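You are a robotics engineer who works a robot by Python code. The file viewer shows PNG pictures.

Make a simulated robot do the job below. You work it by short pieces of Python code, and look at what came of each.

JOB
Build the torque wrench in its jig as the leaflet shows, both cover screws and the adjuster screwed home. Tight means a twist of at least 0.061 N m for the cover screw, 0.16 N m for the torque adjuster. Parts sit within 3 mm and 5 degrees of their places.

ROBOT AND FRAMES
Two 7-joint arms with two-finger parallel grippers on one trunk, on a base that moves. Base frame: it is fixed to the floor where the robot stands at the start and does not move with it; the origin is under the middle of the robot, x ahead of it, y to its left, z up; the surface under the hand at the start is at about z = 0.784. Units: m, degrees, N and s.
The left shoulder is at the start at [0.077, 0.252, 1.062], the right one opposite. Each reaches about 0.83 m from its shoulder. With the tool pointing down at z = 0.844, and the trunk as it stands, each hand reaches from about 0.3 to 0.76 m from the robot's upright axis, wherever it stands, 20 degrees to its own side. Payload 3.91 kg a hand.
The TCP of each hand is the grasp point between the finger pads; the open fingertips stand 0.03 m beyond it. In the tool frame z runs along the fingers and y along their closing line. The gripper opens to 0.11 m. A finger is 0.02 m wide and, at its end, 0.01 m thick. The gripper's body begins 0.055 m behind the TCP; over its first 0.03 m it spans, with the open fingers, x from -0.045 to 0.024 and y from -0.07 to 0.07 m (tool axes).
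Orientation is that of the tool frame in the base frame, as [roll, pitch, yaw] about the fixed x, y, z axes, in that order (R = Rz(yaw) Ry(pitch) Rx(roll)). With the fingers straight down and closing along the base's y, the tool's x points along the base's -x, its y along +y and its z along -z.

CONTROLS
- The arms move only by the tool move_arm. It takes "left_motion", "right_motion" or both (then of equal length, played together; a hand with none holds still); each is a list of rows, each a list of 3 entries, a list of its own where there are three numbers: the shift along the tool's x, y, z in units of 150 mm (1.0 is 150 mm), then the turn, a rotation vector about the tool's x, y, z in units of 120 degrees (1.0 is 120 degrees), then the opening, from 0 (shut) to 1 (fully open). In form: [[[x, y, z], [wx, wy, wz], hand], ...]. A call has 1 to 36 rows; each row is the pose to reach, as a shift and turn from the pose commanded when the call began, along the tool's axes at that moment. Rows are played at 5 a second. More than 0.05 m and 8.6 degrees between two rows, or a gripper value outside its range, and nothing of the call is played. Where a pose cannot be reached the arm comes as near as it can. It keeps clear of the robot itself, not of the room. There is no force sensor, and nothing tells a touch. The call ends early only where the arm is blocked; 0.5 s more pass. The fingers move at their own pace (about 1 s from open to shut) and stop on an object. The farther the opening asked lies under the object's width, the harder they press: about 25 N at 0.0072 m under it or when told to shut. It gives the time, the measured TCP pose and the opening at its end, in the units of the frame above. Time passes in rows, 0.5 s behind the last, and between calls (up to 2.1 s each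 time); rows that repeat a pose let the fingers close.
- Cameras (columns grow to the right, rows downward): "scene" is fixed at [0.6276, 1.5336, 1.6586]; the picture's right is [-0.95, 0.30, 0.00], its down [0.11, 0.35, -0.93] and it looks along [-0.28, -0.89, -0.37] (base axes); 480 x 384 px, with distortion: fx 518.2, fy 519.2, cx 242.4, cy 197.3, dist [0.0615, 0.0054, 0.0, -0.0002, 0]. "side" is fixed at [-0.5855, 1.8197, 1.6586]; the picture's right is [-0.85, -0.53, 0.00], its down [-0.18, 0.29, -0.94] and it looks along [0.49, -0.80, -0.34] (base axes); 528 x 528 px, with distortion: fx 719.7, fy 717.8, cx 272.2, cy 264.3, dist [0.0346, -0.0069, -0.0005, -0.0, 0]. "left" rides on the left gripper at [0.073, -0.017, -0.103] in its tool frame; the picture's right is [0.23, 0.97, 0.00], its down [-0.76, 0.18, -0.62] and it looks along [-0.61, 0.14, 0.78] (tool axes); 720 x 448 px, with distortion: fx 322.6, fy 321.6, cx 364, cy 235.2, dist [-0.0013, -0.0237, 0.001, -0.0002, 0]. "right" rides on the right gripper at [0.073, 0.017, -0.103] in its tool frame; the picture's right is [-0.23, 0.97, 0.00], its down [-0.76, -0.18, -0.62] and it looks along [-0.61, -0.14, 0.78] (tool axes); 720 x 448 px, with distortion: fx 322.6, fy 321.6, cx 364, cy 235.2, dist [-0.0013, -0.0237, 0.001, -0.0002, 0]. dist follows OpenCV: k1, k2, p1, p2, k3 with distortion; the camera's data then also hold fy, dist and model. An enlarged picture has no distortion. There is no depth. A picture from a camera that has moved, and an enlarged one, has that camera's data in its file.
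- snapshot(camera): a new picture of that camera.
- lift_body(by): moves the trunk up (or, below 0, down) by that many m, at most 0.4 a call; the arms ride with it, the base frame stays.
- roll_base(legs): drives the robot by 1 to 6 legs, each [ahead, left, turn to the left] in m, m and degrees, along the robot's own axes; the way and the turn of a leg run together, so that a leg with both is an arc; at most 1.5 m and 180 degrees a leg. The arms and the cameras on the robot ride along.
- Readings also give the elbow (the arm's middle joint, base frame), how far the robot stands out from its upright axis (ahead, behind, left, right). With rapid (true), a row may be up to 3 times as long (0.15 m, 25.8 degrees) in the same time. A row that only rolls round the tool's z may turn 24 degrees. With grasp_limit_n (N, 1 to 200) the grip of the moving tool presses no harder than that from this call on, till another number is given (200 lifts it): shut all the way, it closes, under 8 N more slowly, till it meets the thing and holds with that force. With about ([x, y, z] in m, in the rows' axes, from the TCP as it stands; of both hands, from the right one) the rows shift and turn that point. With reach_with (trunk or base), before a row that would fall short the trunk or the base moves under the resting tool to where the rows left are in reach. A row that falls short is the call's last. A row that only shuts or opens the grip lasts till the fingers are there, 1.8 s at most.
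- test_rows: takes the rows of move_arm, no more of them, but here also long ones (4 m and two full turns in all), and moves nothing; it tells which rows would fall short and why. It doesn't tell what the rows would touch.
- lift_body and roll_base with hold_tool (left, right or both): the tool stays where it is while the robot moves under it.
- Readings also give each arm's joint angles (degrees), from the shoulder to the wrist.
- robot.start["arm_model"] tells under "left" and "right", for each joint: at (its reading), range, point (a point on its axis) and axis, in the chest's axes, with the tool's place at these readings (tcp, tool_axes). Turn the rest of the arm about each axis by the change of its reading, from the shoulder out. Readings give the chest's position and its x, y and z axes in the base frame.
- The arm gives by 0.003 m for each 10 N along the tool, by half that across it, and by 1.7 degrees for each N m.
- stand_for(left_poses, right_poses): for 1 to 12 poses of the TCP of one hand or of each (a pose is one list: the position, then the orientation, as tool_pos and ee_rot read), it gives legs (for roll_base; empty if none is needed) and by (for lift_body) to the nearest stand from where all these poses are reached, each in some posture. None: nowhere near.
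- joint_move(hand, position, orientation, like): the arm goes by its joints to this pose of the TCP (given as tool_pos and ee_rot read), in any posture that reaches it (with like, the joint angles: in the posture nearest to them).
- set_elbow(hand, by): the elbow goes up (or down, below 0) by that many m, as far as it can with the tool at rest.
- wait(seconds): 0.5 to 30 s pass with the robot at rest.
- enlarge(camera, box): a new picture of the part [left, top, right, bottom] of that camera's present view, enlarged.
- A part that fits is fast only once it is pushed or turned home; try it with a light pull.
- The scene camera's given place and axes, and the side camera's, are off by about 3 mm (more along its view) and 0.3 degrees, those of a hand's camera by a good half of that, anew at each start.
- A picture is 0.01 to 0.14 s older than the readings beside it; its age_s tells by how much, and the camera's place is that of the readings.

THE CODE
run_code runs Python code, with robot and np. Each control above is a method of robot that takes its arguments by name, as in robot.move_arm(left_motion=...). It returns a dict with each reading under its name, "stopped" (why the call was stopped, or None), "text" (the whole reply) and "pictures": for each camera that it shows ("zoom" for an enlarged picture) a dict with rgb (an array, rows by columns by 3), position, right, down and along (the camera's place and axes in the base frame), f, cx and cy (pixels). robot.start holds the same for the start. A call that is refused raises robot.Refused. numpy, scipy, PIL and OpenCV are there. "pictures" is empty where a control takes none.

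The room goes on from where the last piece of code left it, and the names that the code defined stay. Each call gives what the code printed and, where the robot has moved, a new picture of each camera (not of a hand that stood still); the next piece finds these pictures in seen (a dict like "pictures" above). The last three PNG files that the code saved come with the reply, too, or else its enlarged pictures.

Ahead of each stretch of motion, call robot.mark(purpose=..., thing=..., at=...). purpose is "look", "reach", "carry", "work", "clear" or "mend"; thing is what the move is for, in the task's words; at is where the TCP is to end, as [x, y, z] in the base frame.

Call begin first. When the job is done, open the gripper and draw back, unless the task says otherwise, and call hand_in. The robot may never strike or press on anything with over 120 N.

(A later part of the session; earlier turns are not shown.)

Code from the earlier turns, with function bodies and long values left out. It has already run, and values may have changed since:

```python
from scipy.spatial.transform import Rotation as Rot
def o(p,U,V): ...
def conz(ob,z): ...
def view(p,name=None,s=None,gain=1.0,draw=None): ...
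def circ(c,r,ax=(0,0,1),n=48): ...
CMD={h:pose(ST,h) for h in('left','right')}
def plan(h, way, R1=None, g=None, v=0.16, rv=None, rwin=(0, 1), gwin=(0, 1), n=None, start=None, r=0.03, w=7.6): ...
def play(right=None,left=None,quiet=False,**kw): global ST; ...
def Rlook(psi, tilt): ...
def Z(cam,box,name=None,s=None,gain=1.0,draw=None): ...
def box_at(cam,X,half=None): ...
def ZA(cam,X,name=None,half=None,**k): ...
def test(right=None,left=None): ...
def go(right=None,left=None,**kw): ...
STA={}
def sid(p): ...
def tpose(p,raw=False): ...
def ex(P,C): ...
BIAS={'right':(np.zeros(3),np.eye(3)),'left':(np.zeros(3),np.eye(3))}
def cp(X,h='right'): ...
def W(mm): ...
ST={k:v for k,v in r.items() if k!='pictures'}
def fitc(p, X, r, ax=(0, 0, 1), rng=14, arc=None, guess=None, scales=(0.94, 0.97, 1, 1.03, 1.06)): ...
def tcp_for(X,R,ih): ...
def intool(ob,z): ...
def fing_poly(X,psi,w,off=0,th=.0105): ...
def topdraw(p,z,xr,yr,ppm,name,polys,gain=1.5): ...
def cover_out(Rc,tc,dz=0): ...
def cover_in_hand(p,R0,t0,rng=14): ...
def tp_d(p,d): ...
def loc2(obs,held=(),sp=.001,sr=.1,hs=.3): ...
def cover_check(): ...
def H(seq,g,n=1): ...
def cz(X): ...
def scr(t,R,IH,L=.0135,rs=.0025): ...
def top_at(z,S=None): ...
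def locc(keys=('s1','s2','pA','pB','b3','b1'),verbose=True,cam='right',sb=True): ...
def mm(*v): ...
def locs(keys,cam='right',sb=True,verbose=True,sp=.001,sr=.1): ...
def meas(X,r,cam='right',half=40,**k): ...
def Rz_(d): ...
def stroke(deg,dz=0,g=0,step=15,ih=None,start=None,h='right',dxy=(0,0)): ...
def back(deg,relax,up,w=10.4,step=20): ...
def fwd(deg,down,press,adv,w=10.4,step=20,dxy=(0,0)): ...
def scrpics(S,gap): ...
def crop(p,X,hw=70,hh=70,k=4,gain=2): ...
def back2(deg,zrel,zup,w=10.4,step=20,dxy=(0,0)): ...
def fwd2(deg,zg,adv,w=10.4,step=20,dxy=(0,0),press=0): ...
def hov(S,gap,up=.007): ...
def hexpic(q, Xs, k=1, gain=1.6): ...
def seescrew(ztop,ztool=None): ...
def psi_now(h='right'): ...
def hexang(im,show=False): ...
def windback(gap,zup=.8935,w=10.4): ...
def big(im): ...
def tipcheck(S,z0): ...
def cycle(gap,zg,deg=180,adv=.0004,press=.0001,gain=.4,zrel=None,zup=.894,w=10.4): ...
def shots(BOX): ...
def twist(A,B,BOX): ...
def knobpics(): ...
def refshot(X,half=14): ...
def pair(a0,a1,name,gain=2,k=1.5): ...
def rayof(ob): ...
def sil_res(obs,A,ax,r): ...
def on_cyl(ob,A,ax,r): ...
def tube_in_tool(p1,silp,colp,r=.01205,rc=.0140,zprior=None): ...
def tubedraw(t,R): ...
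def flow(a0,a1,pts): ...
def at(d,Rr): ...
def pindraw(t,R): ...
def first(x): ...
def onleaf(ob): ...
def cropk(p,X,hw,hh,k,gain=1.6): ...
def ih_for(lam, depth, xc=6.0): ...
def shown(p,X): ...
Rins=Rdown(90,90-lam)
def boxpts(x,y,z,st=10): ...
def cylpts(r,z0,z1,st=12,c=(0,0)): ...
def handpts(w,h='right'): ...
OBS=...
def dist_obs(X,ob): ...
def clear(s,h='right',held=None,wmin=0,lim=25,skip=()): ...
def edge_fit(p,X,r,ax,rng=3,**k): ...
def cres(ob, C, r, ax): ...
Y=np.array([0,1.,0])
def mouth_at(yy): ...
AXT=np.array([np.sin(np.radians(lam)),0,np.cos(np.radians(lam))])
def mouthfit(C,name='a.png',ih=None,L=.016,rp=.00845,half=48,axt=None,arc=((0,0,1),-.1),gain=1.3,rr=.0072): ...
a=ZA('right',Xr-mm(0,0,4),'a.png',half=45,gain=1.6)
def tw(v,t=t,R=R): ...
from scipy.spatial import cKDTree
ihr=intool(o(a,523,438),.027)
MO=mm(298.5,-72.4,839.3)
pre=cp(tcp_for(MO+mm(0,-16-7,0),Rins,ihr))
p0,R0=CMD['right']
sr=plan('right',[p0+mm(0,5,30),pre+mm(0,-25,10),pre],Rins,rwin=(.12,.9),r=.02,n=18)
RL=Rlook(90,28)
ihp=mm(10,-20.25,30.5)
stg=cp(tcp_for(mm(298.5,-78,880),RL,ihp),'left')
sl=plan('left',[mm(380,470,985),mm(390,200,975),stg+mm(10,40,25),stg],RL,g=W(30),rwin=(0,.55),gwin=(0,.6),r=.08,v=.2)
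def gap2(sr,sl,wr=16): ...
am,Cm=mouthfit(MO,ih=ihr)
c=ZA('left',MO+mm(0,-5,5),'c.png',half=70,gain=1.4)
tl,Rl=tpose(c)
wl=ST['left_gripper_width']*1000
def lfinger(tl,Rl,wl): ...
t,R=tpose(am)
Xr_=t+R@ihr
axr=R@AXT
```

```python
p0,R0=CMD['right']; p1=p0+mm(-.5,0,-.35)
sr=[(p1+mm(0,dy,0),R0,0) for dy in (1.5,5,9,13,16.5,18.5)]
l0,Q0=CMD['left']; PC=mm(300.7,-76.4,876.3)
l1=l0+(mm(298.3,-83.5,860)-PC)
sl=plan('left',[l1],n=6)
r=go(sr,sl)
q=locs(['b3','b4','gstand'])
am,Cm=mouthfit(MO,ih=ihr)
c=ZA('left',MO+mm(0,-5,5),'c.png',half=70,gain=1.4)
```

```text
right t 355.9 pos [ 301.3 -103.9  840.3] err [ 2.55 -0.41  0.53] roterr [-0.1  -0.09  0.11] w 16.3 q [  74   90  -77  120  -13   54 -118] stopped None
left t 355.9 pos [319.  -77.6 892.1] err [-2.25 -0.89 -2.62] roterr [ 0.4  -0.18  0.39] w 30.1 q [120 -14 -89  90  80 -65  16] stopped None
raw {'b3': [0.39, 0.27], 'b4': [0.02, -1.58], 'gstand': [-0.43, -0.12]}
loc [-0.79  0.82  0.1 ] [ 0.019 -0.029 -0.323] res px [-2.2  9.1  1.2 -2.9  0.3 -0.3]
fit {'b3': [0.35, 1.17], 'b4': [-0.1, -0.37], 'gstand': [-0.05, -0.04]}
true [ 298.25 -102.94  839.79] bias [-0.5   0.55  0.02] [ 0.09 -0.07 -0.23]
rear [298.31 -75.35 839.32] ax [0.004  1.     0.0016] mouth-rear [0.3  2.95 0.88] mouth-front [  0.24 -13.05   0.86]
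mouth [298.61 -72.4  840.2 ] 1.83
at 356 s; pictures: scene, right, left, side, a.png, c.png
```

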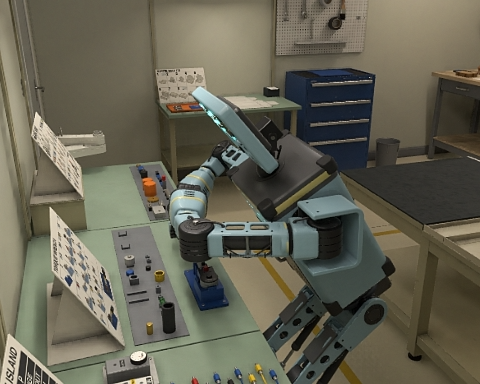

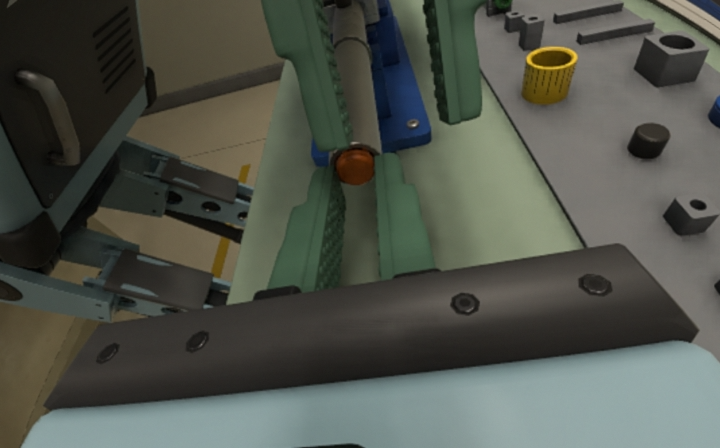

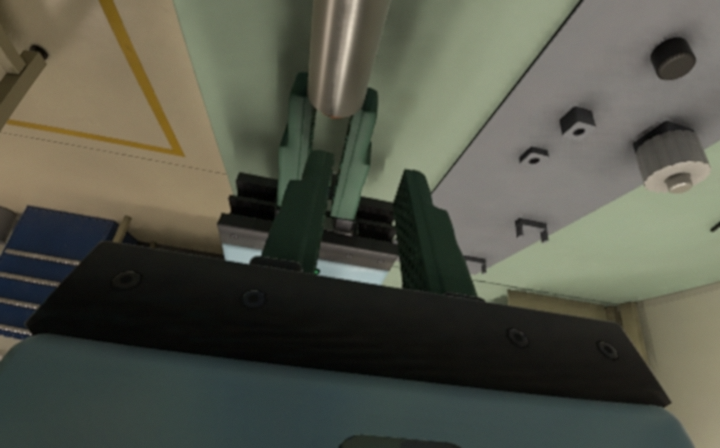

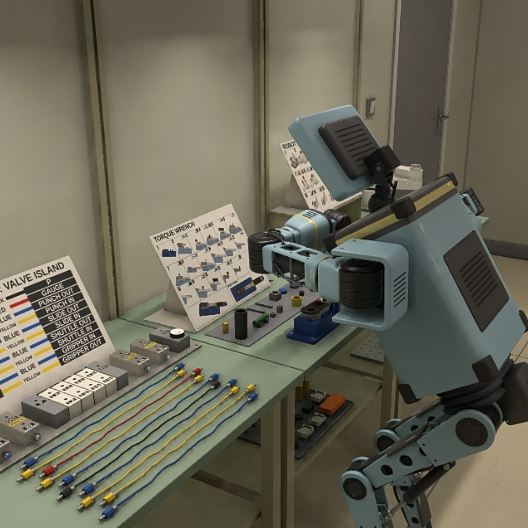

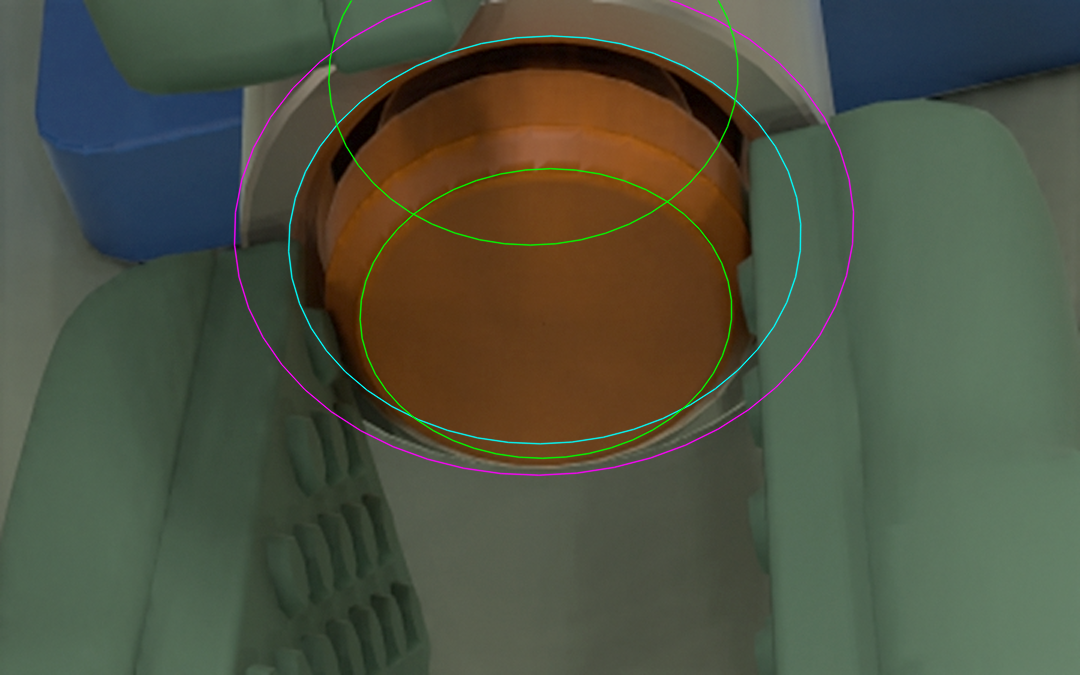

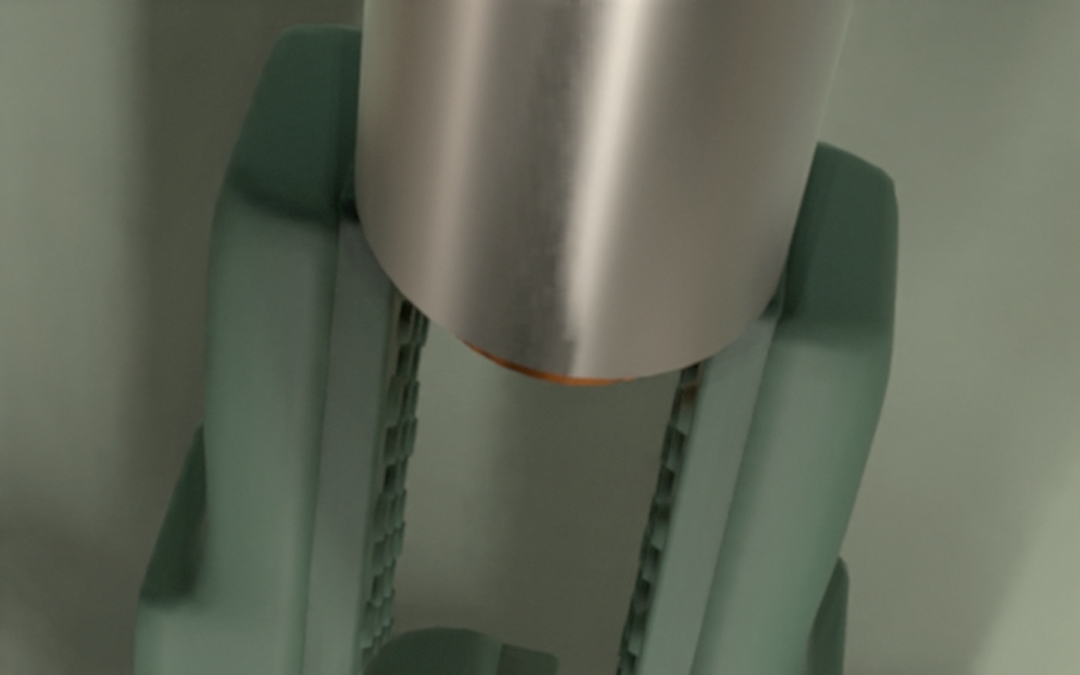

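```python
STA.pop(sid(q),None)
MO=mm(298.3,-72.4,839.3)
def left_rel(c,C=None):
    C=MO if C is None else C
    ob=fitc(c,C+mm(0,.4,0),.0121,ax=Y,rng=20,arc=((0,0,1),.1),scales=(1,)); print(c['lastfit'])
    X=conz(ob,C[2])-mm(0,.4,0); tl,Rl=tpose(c); PCm=tl+Rl@mm(10,-20.5,30.5)
    print('mouth seen',np.round(X*1000,2),'corner',np.round(PCm*1000,2),'corner rel',np.round((PCm-X)*1000,2))
    return X,PCm
X,PCm=left_rel(c); view(c,'c.png',gain=1.4,draw=[circ(X+mm(0,.4,0),.0121,Y)])
tl,Rl=tpose(c); d=Z('right',[290,90,440,190],'a.png',gain=1.4,draw=lfinger(tl,Rl,wl)+[circ(MO+mm(0,.4,0),.0121,Y)])
```

```text
(3.74, 12.1, array([5.6, 4. ]))
mouth seen [298.81 -72.67 839.3 ] corner [298.76 -83.62 860.96] corner rel [ -0.05 -10.95  21.66]
at 356 s; pictures: c.png, a.png
```

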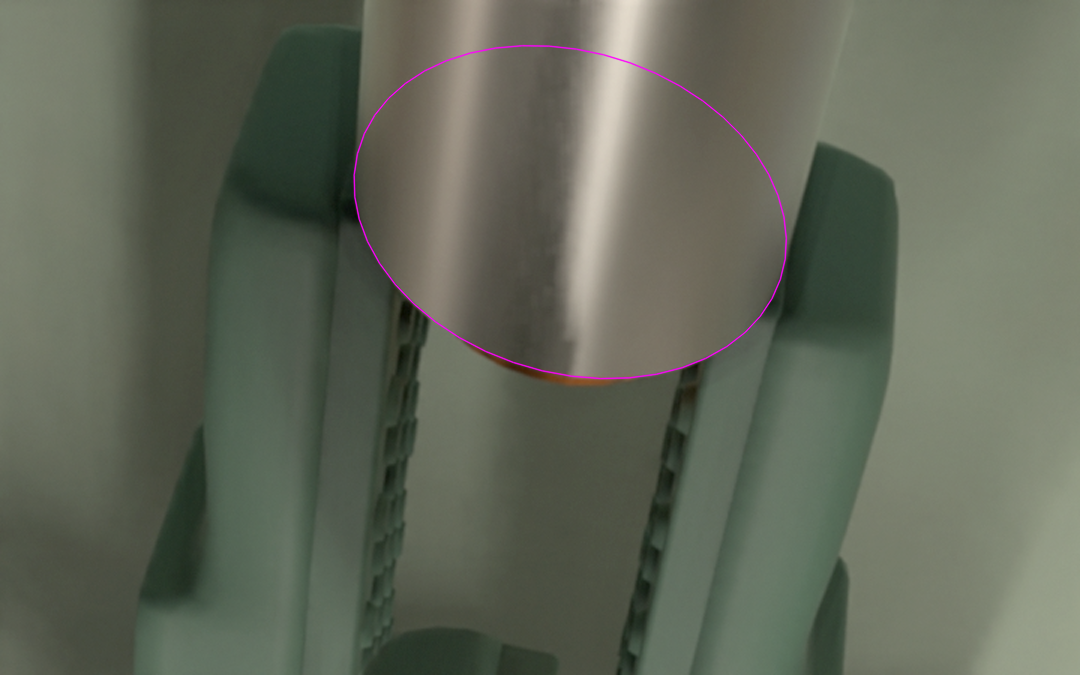

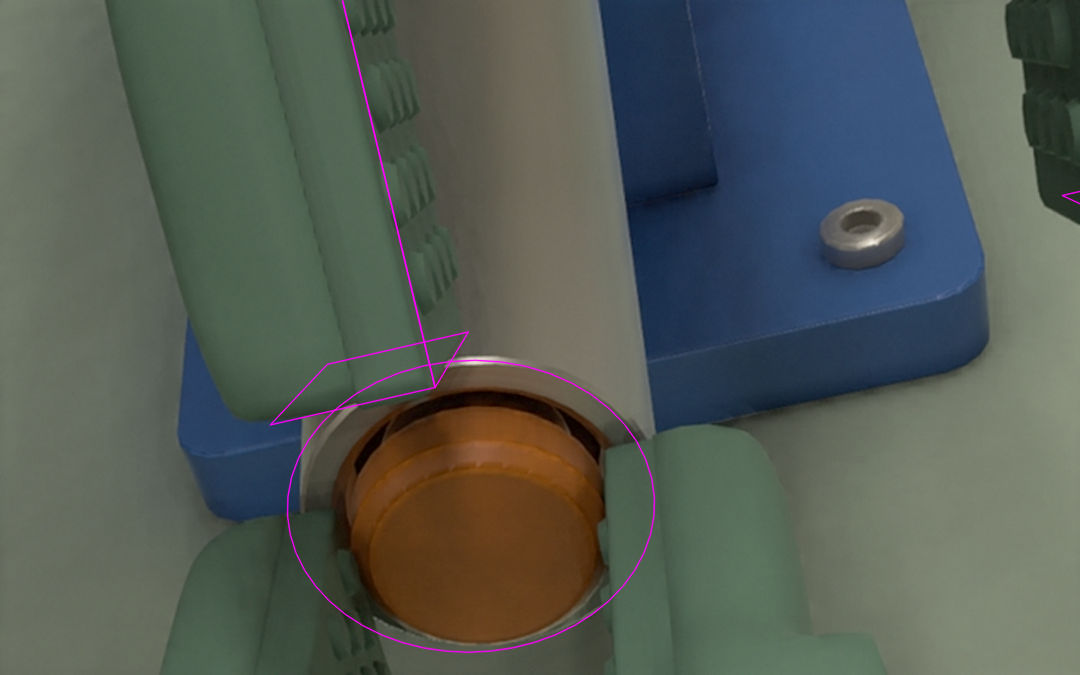

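```python
l0,Q0=CMD['left']
l1=l0+mm(.8,.4,-19.5)
sl=[(l0+mm(.5,0,-3),Q0,W(30)),(l0+mm(.8,0,-10),Q0,W(30)),(l0+mm(.8,0,-16.5),Q0,W(30)),(l1,Q0,W(30)),(l1+mm(0,2.2,0),Q0,W(30)),(l1+mm(0,4.4,0),Q0,W(30)),(l1+mm(0,6.5,0),Q0,W(30))]
r=go(None,sl)
d=Z('right',[305,120,405,200],'a.png',gain=1.6)
c=ZA('left',MO+mm(0,-5,5),'c.png',half=70,gain=1.4)
X,PCm=left_rel(c)
```

```text
left t 357.8 pos [319.7 -73.  872.5] err [-2.35 -3.19 -2.72] roterr [ 0.1  -0.18  0.39] w 30.0 q [118 -12 -90  92  78 -64  16] stopped None
(3.72, 12.1, array([17.5, -3.9]))
mouth seen [299.64 -71.47 839.3 ] corner [300.24 -78.61 841.86] corner rel [ 0.6  -7.13  2.56]
at 358 s; pictures: scene, left, side, a.png, c.png
```

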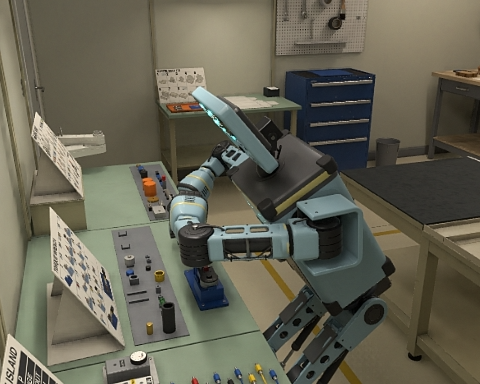

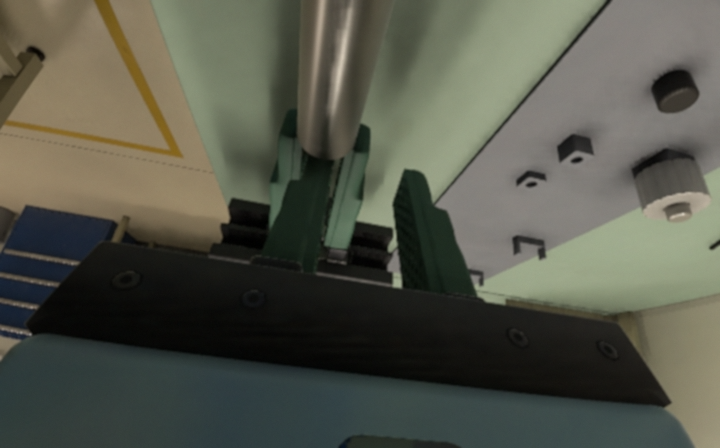

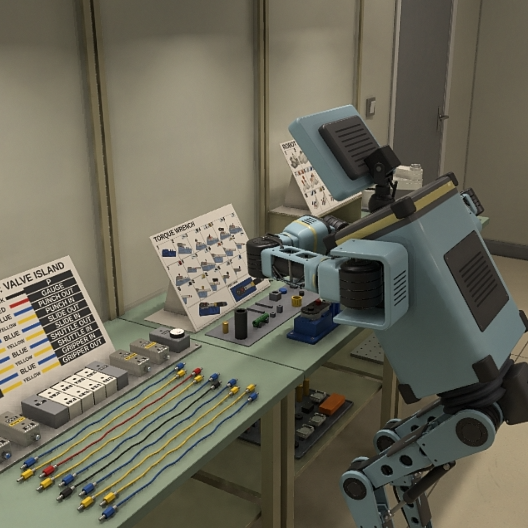

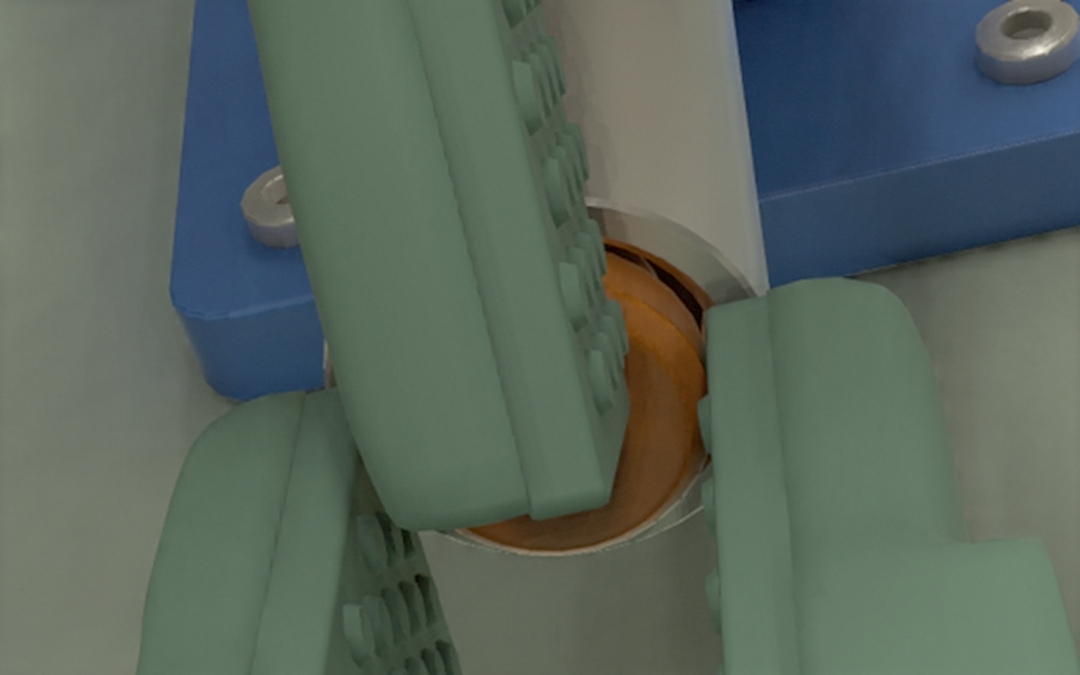

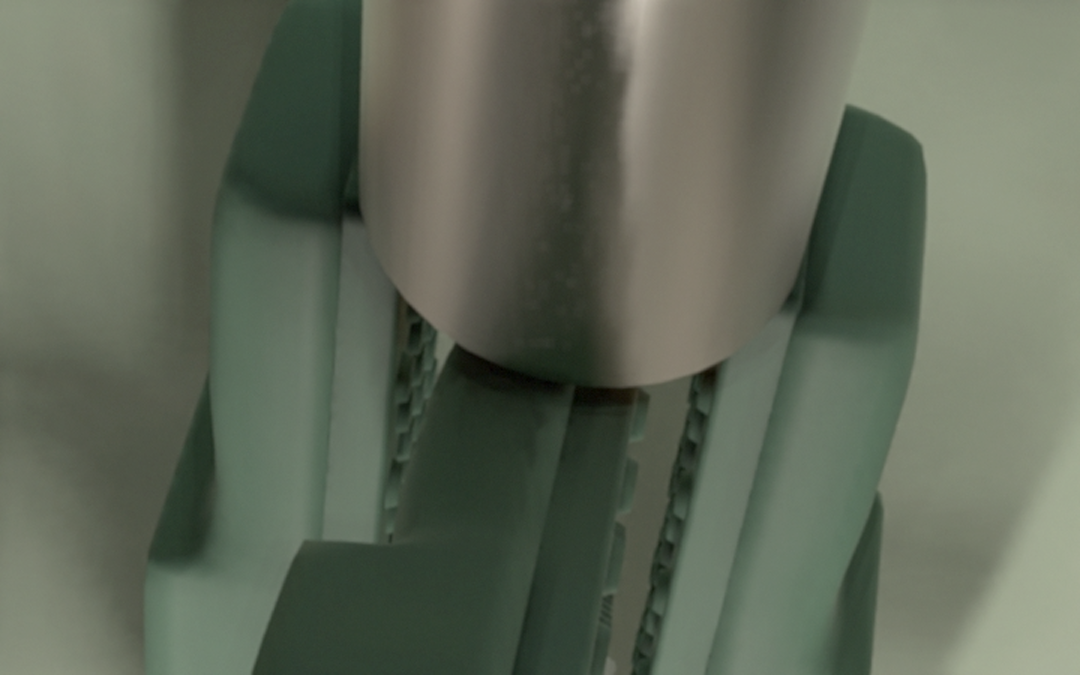

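```python
box=box_at('right',MO+mm(0,-4,0),48); print(box)
d2=Z('right',box,None)
pair(am,d2,'a.png',gain=1.5,k=1.2)
print(am['f'],am['cx'],am['cy'],d2['f'],d2['cx'],d2['cy'],ST['right_tool_pos'],ST['right_gripper_width'])
e=Z('right',[340,140,400,190],'b.png',gain=1.8)
```

```text
[307, 143, 403, 203]
2410.7 419.4 684.0 2405.3 426.8 690.5 [0.3013, -0.1038, 0.8403] 0.0163
at 358 s; pictures: a.png, b.png
```

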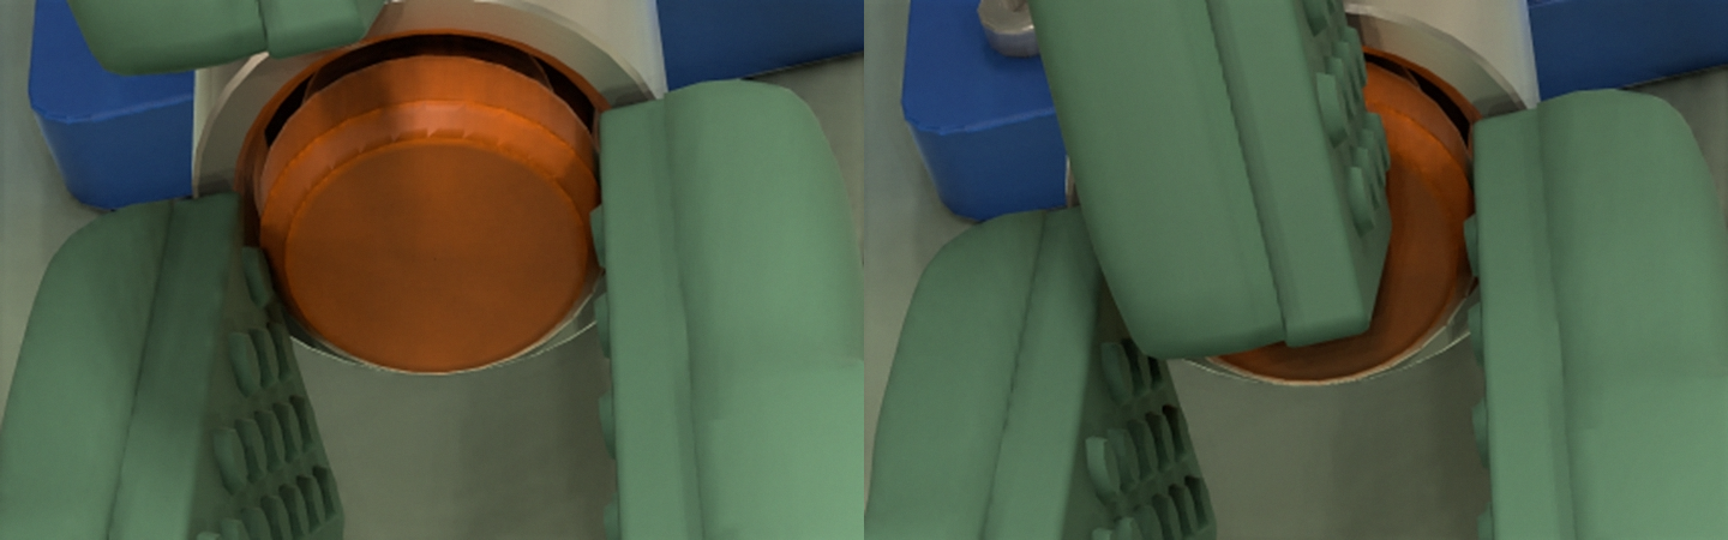

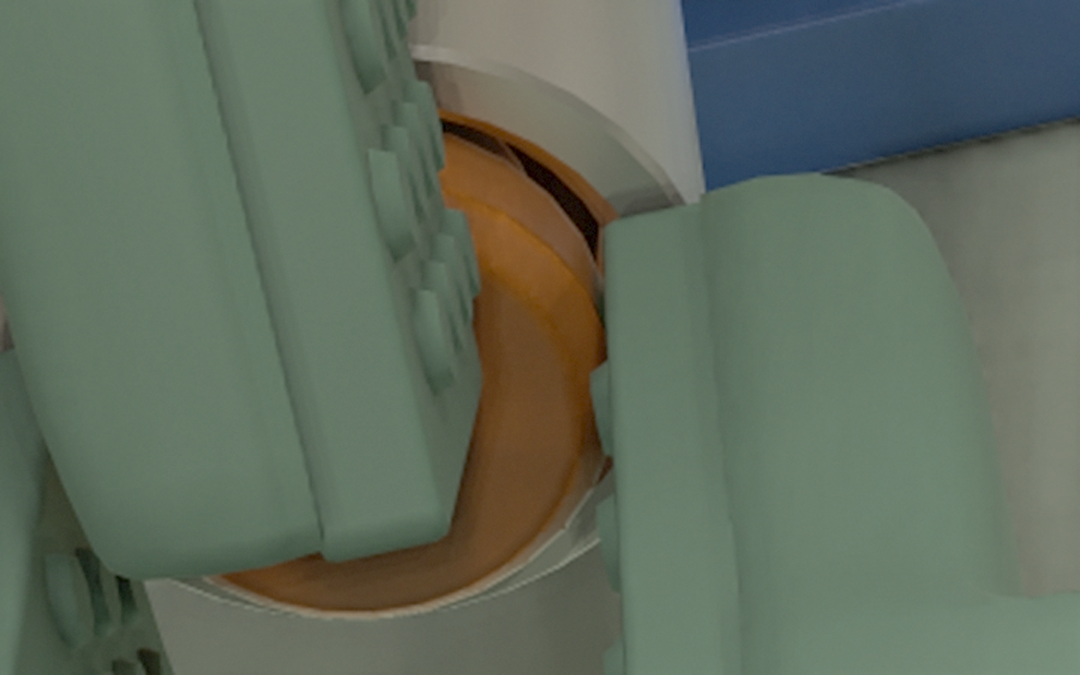

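```python
p0,R0=CMD['right']
r=play([(p0,R0,0)],grasp_limit_n=2)
d3=Z('right',box,None)
pair(d2,d3,'a.png',gain=1.5,k=1.2)
c=ZA('left',MO+mm(0,-5,5),'c.png',half=70,gain=1.4)
X,PCm=left_rel(c)
```

```text
right t 358.3 pos [ 301.2 -103.8  840.3] err [ 2.45 -0.31  0.53] roterr [-0.1  -0.09  0.11] w 16.4 q [  74   90  -77  120  -13   54 -119] stopped None
(3.53, 12.1, array([17.4, -3.9]))
mouth seen [299.63 -71.47 839.3 ] corner [300.18 -78.1  841.96] corner rel [ 0.55 -6.63  2.66]
at 358 s; pictures: scene, side, a.png, c.png
```

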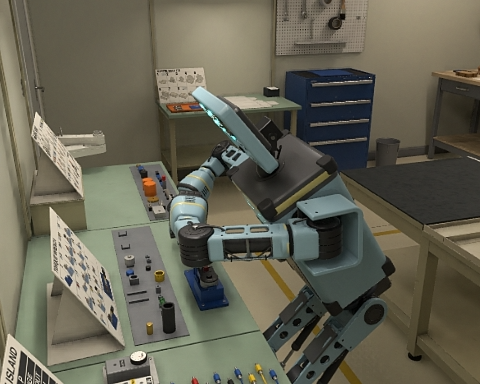

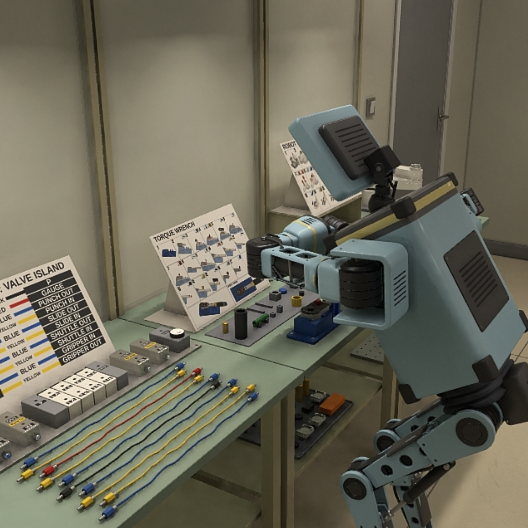

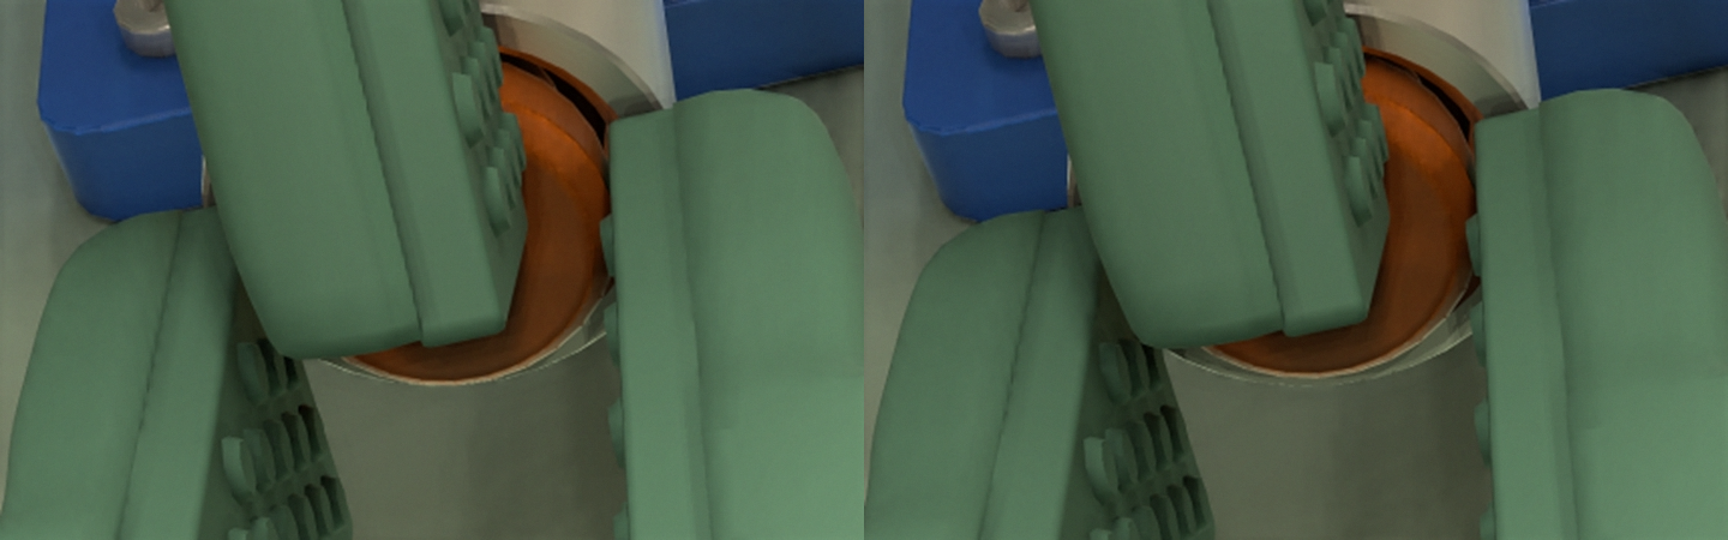

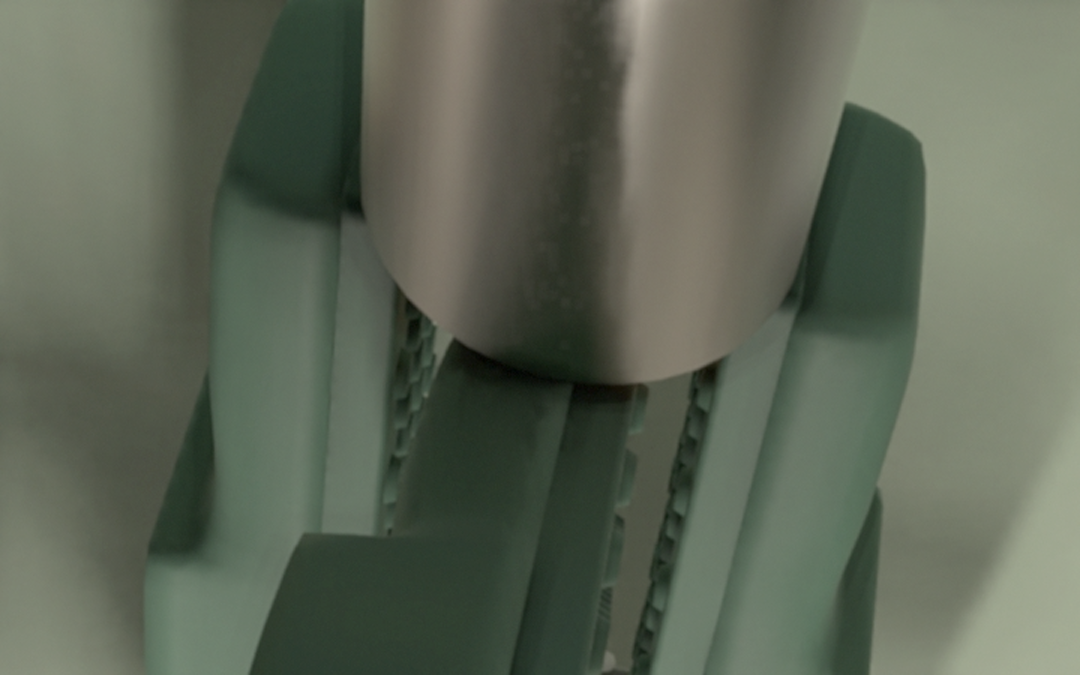

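```python
l0,Q0=CMD['left']
r=play(None,[(l0+mm(0,1.2,.4),Q0,W(30)),(l0+mm(0,2.5,.6),Q0,W(30))])
d4=Z('right',box,None)
pair(d3,d4,'a.png',gain=1.5,k=1.2)
c=ZA('left',MO+mm(0,-5,5),'c.png',half=70,gain=1.4)
X,PCm=left_rel(c); print(ST['right_gripper_width'])
```

```text
left t 359.0 pos [319.9 -70.5 873.3] err [-2.15 -3.19 -2.52] roterr [-0.2 -0.   0.5] w 29.9 q [118 -12 -90  92  78 -64  17] stopped None
(3.2, 12.1, array([-2.2, -5.8]))
mouth seen [298.05 -71.77 839.3 ] corner [298.46 -77.59 841.78] corner rel [ 0.41 -5.82  2.48]
0.0164
at 359 s; pictures: scene, side, a.png, c.png
```

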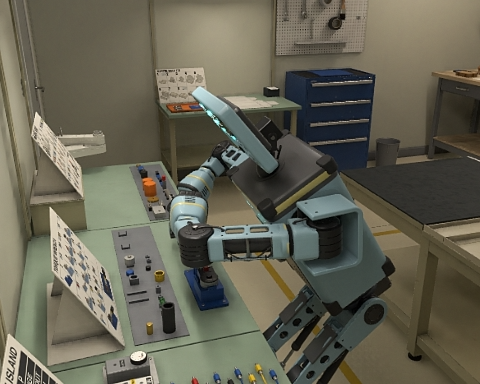

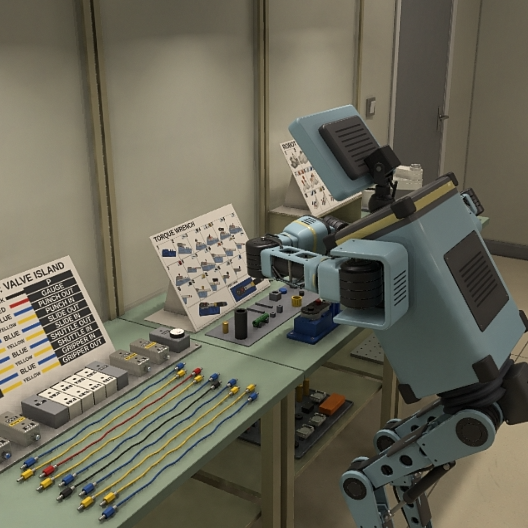

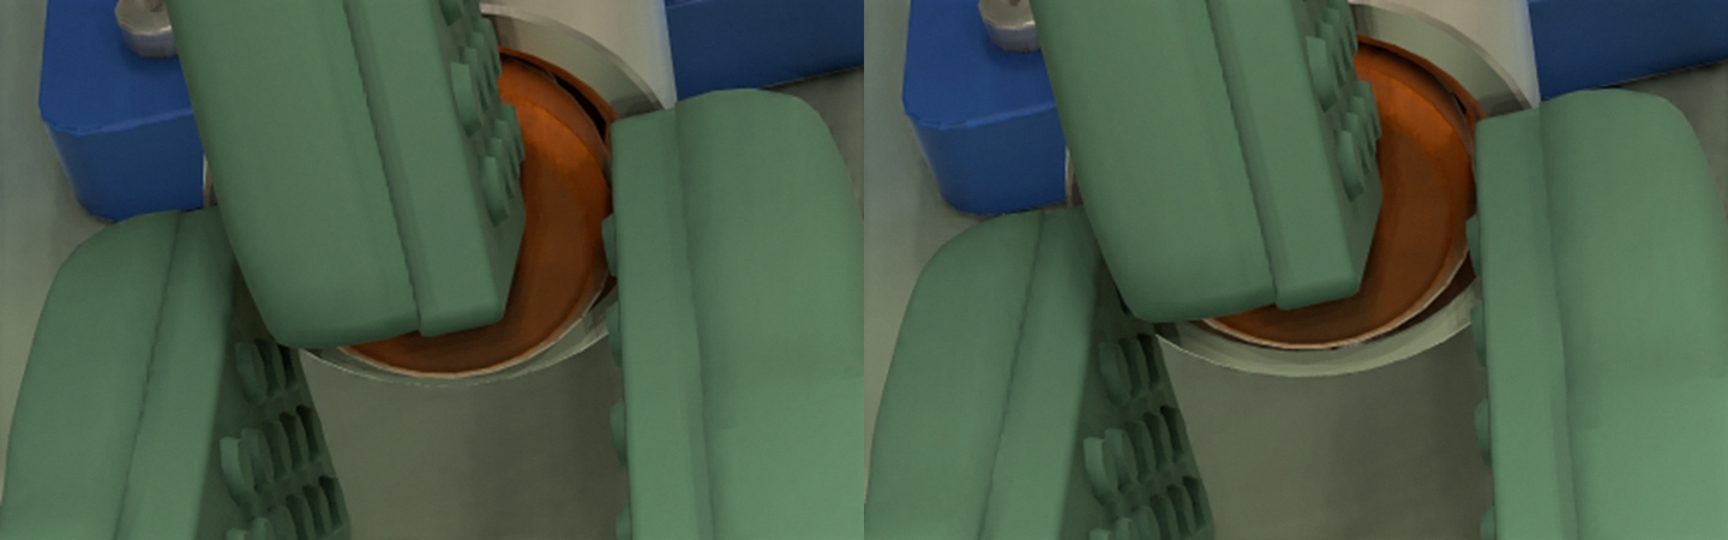

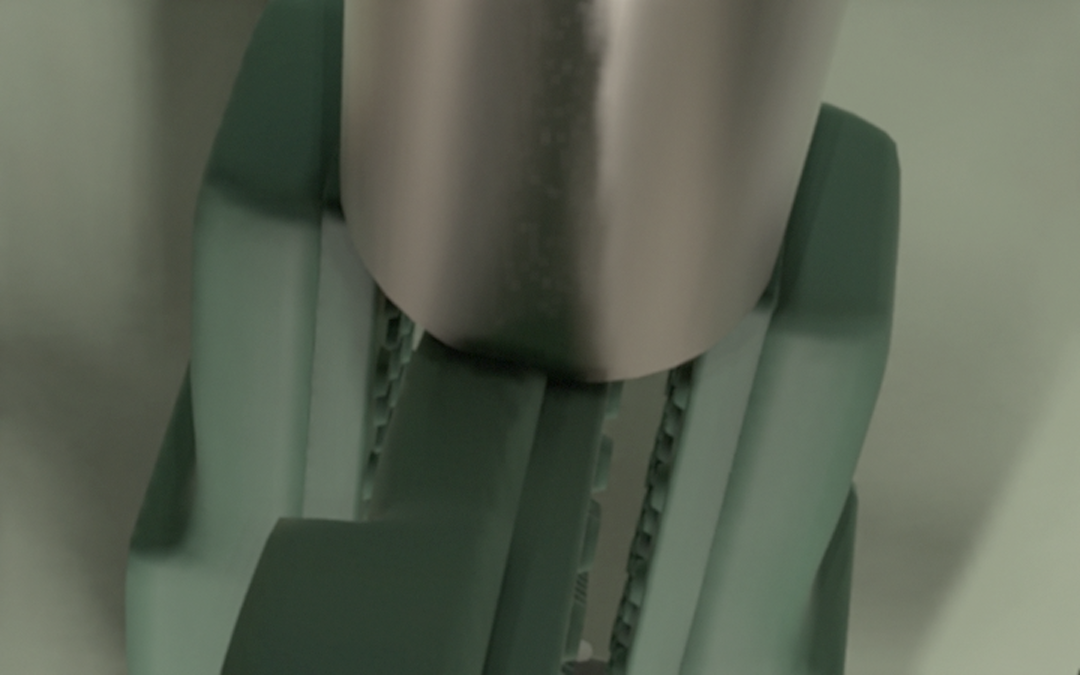

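```python
p0,R0=CMD['right']
r=play([(p0,R0,W(22)),(p0+mm(0,-3,0),R0,W(22)),(p0+mm(0,-10,0),R0,W(22))],grasp_limit_n=200)
l0,Q0=CMD['left']
r=play(None,[(l0+mm(0,-1.5,.5),Q0,W(30)),(l0+mm(0,-3.2,1.0),Q0,W(30))])
d5=ZA('right',MO+mm(0,-2,0),'a.png',half=48,gain=1.6)
c=ZA('left',MO+mm(0,-5,5),'c.png',half=70,gain=1.4)
X,PCm=left_rel(c)
```

```text
right t 360.3 pos [ 298.5 -114.4  840.8] err [-0.25 -0.91  1.03] roterr [-0.1  -0.09  0.11] w 22.5 q [  73   91  -77  119  -12   55 -120] stopped None
left t 360.8 pos [320.4 -70.5 873.6] err [-1.65  0.01 -3.22] roterr [ 0.2  -0.09  0.55] w 29.9 q [118 -12 -90  92  78 -64  16] stopped None
(3.38, 12.1, array([13.1,  4.9]))
mouth seen [299.4  -72.63 839.3 ] corner [299.98 -78.05 842.43] corner rel [ 0.57 -5.42  3.13]
at 361 s; pictures: scene, right, side, a.png, c.png
```

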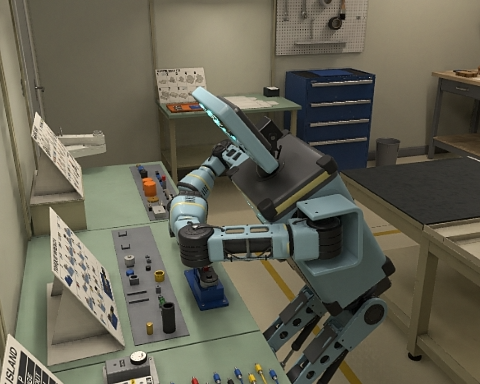

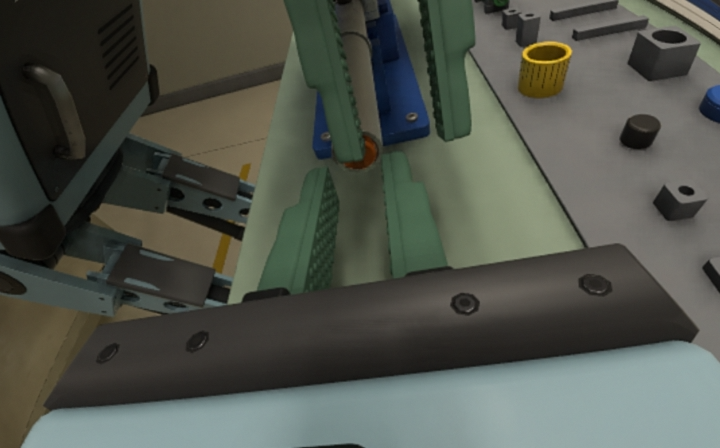

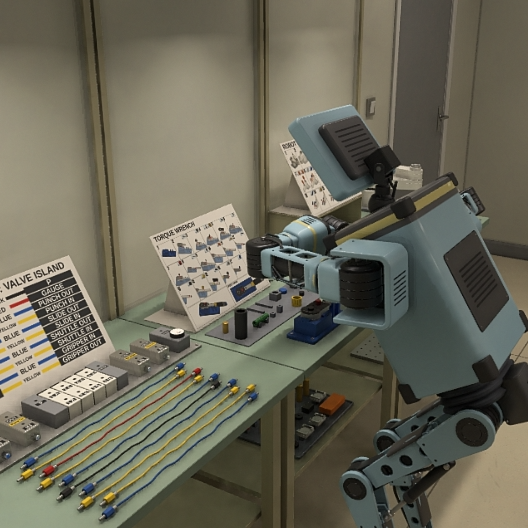

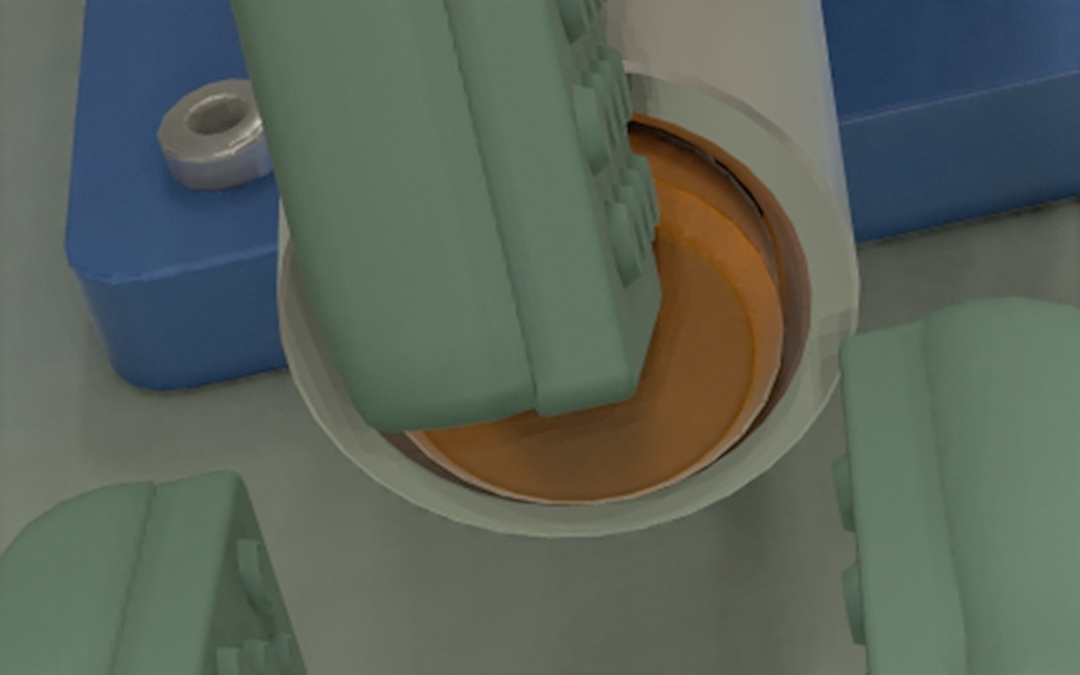

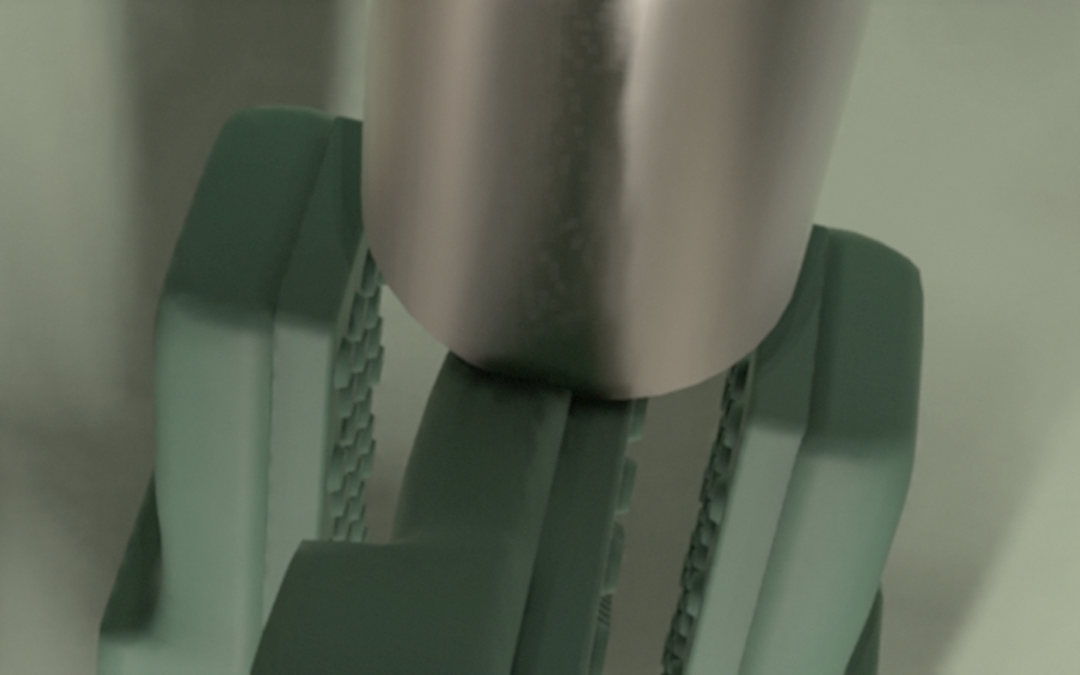

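```python
l0,Q0=CMD['left']
r=play(None,[(l0+mm(0,-1.3,.4),Q0,W(30)),(l0+mm(0,-2.6,.8),Q0,W(30))])
d6=ZA('right',MO+mm(0,-2,0),None,half=48,gain=1.6)
pair(d5,d6,'a.png',gain=1.5,k=1.2)
c=ZA('left',MO+mm(0,-5,5),'c.png',half=70,gain=1.4)
X,PCm=left_rel(c)
```

```text
left t 361.5 pos [319.5 -73.2 874.7] err [-2.55 -0.09 -2.92] roterr [ 0.3  -0.26  0.34] w 29.9 q [118 -13 -90  91  78 -64  16] stopped None
(3.99, 12.1, array([11. ,  2.4]))
mouth seen [299.21 -72.39 839.3 ] corner [298.84 -78.93 844.41] corner rel [-0.37 -6.55  5.11]
at 362 s; pictures: scene, side, a.png, c.png
```

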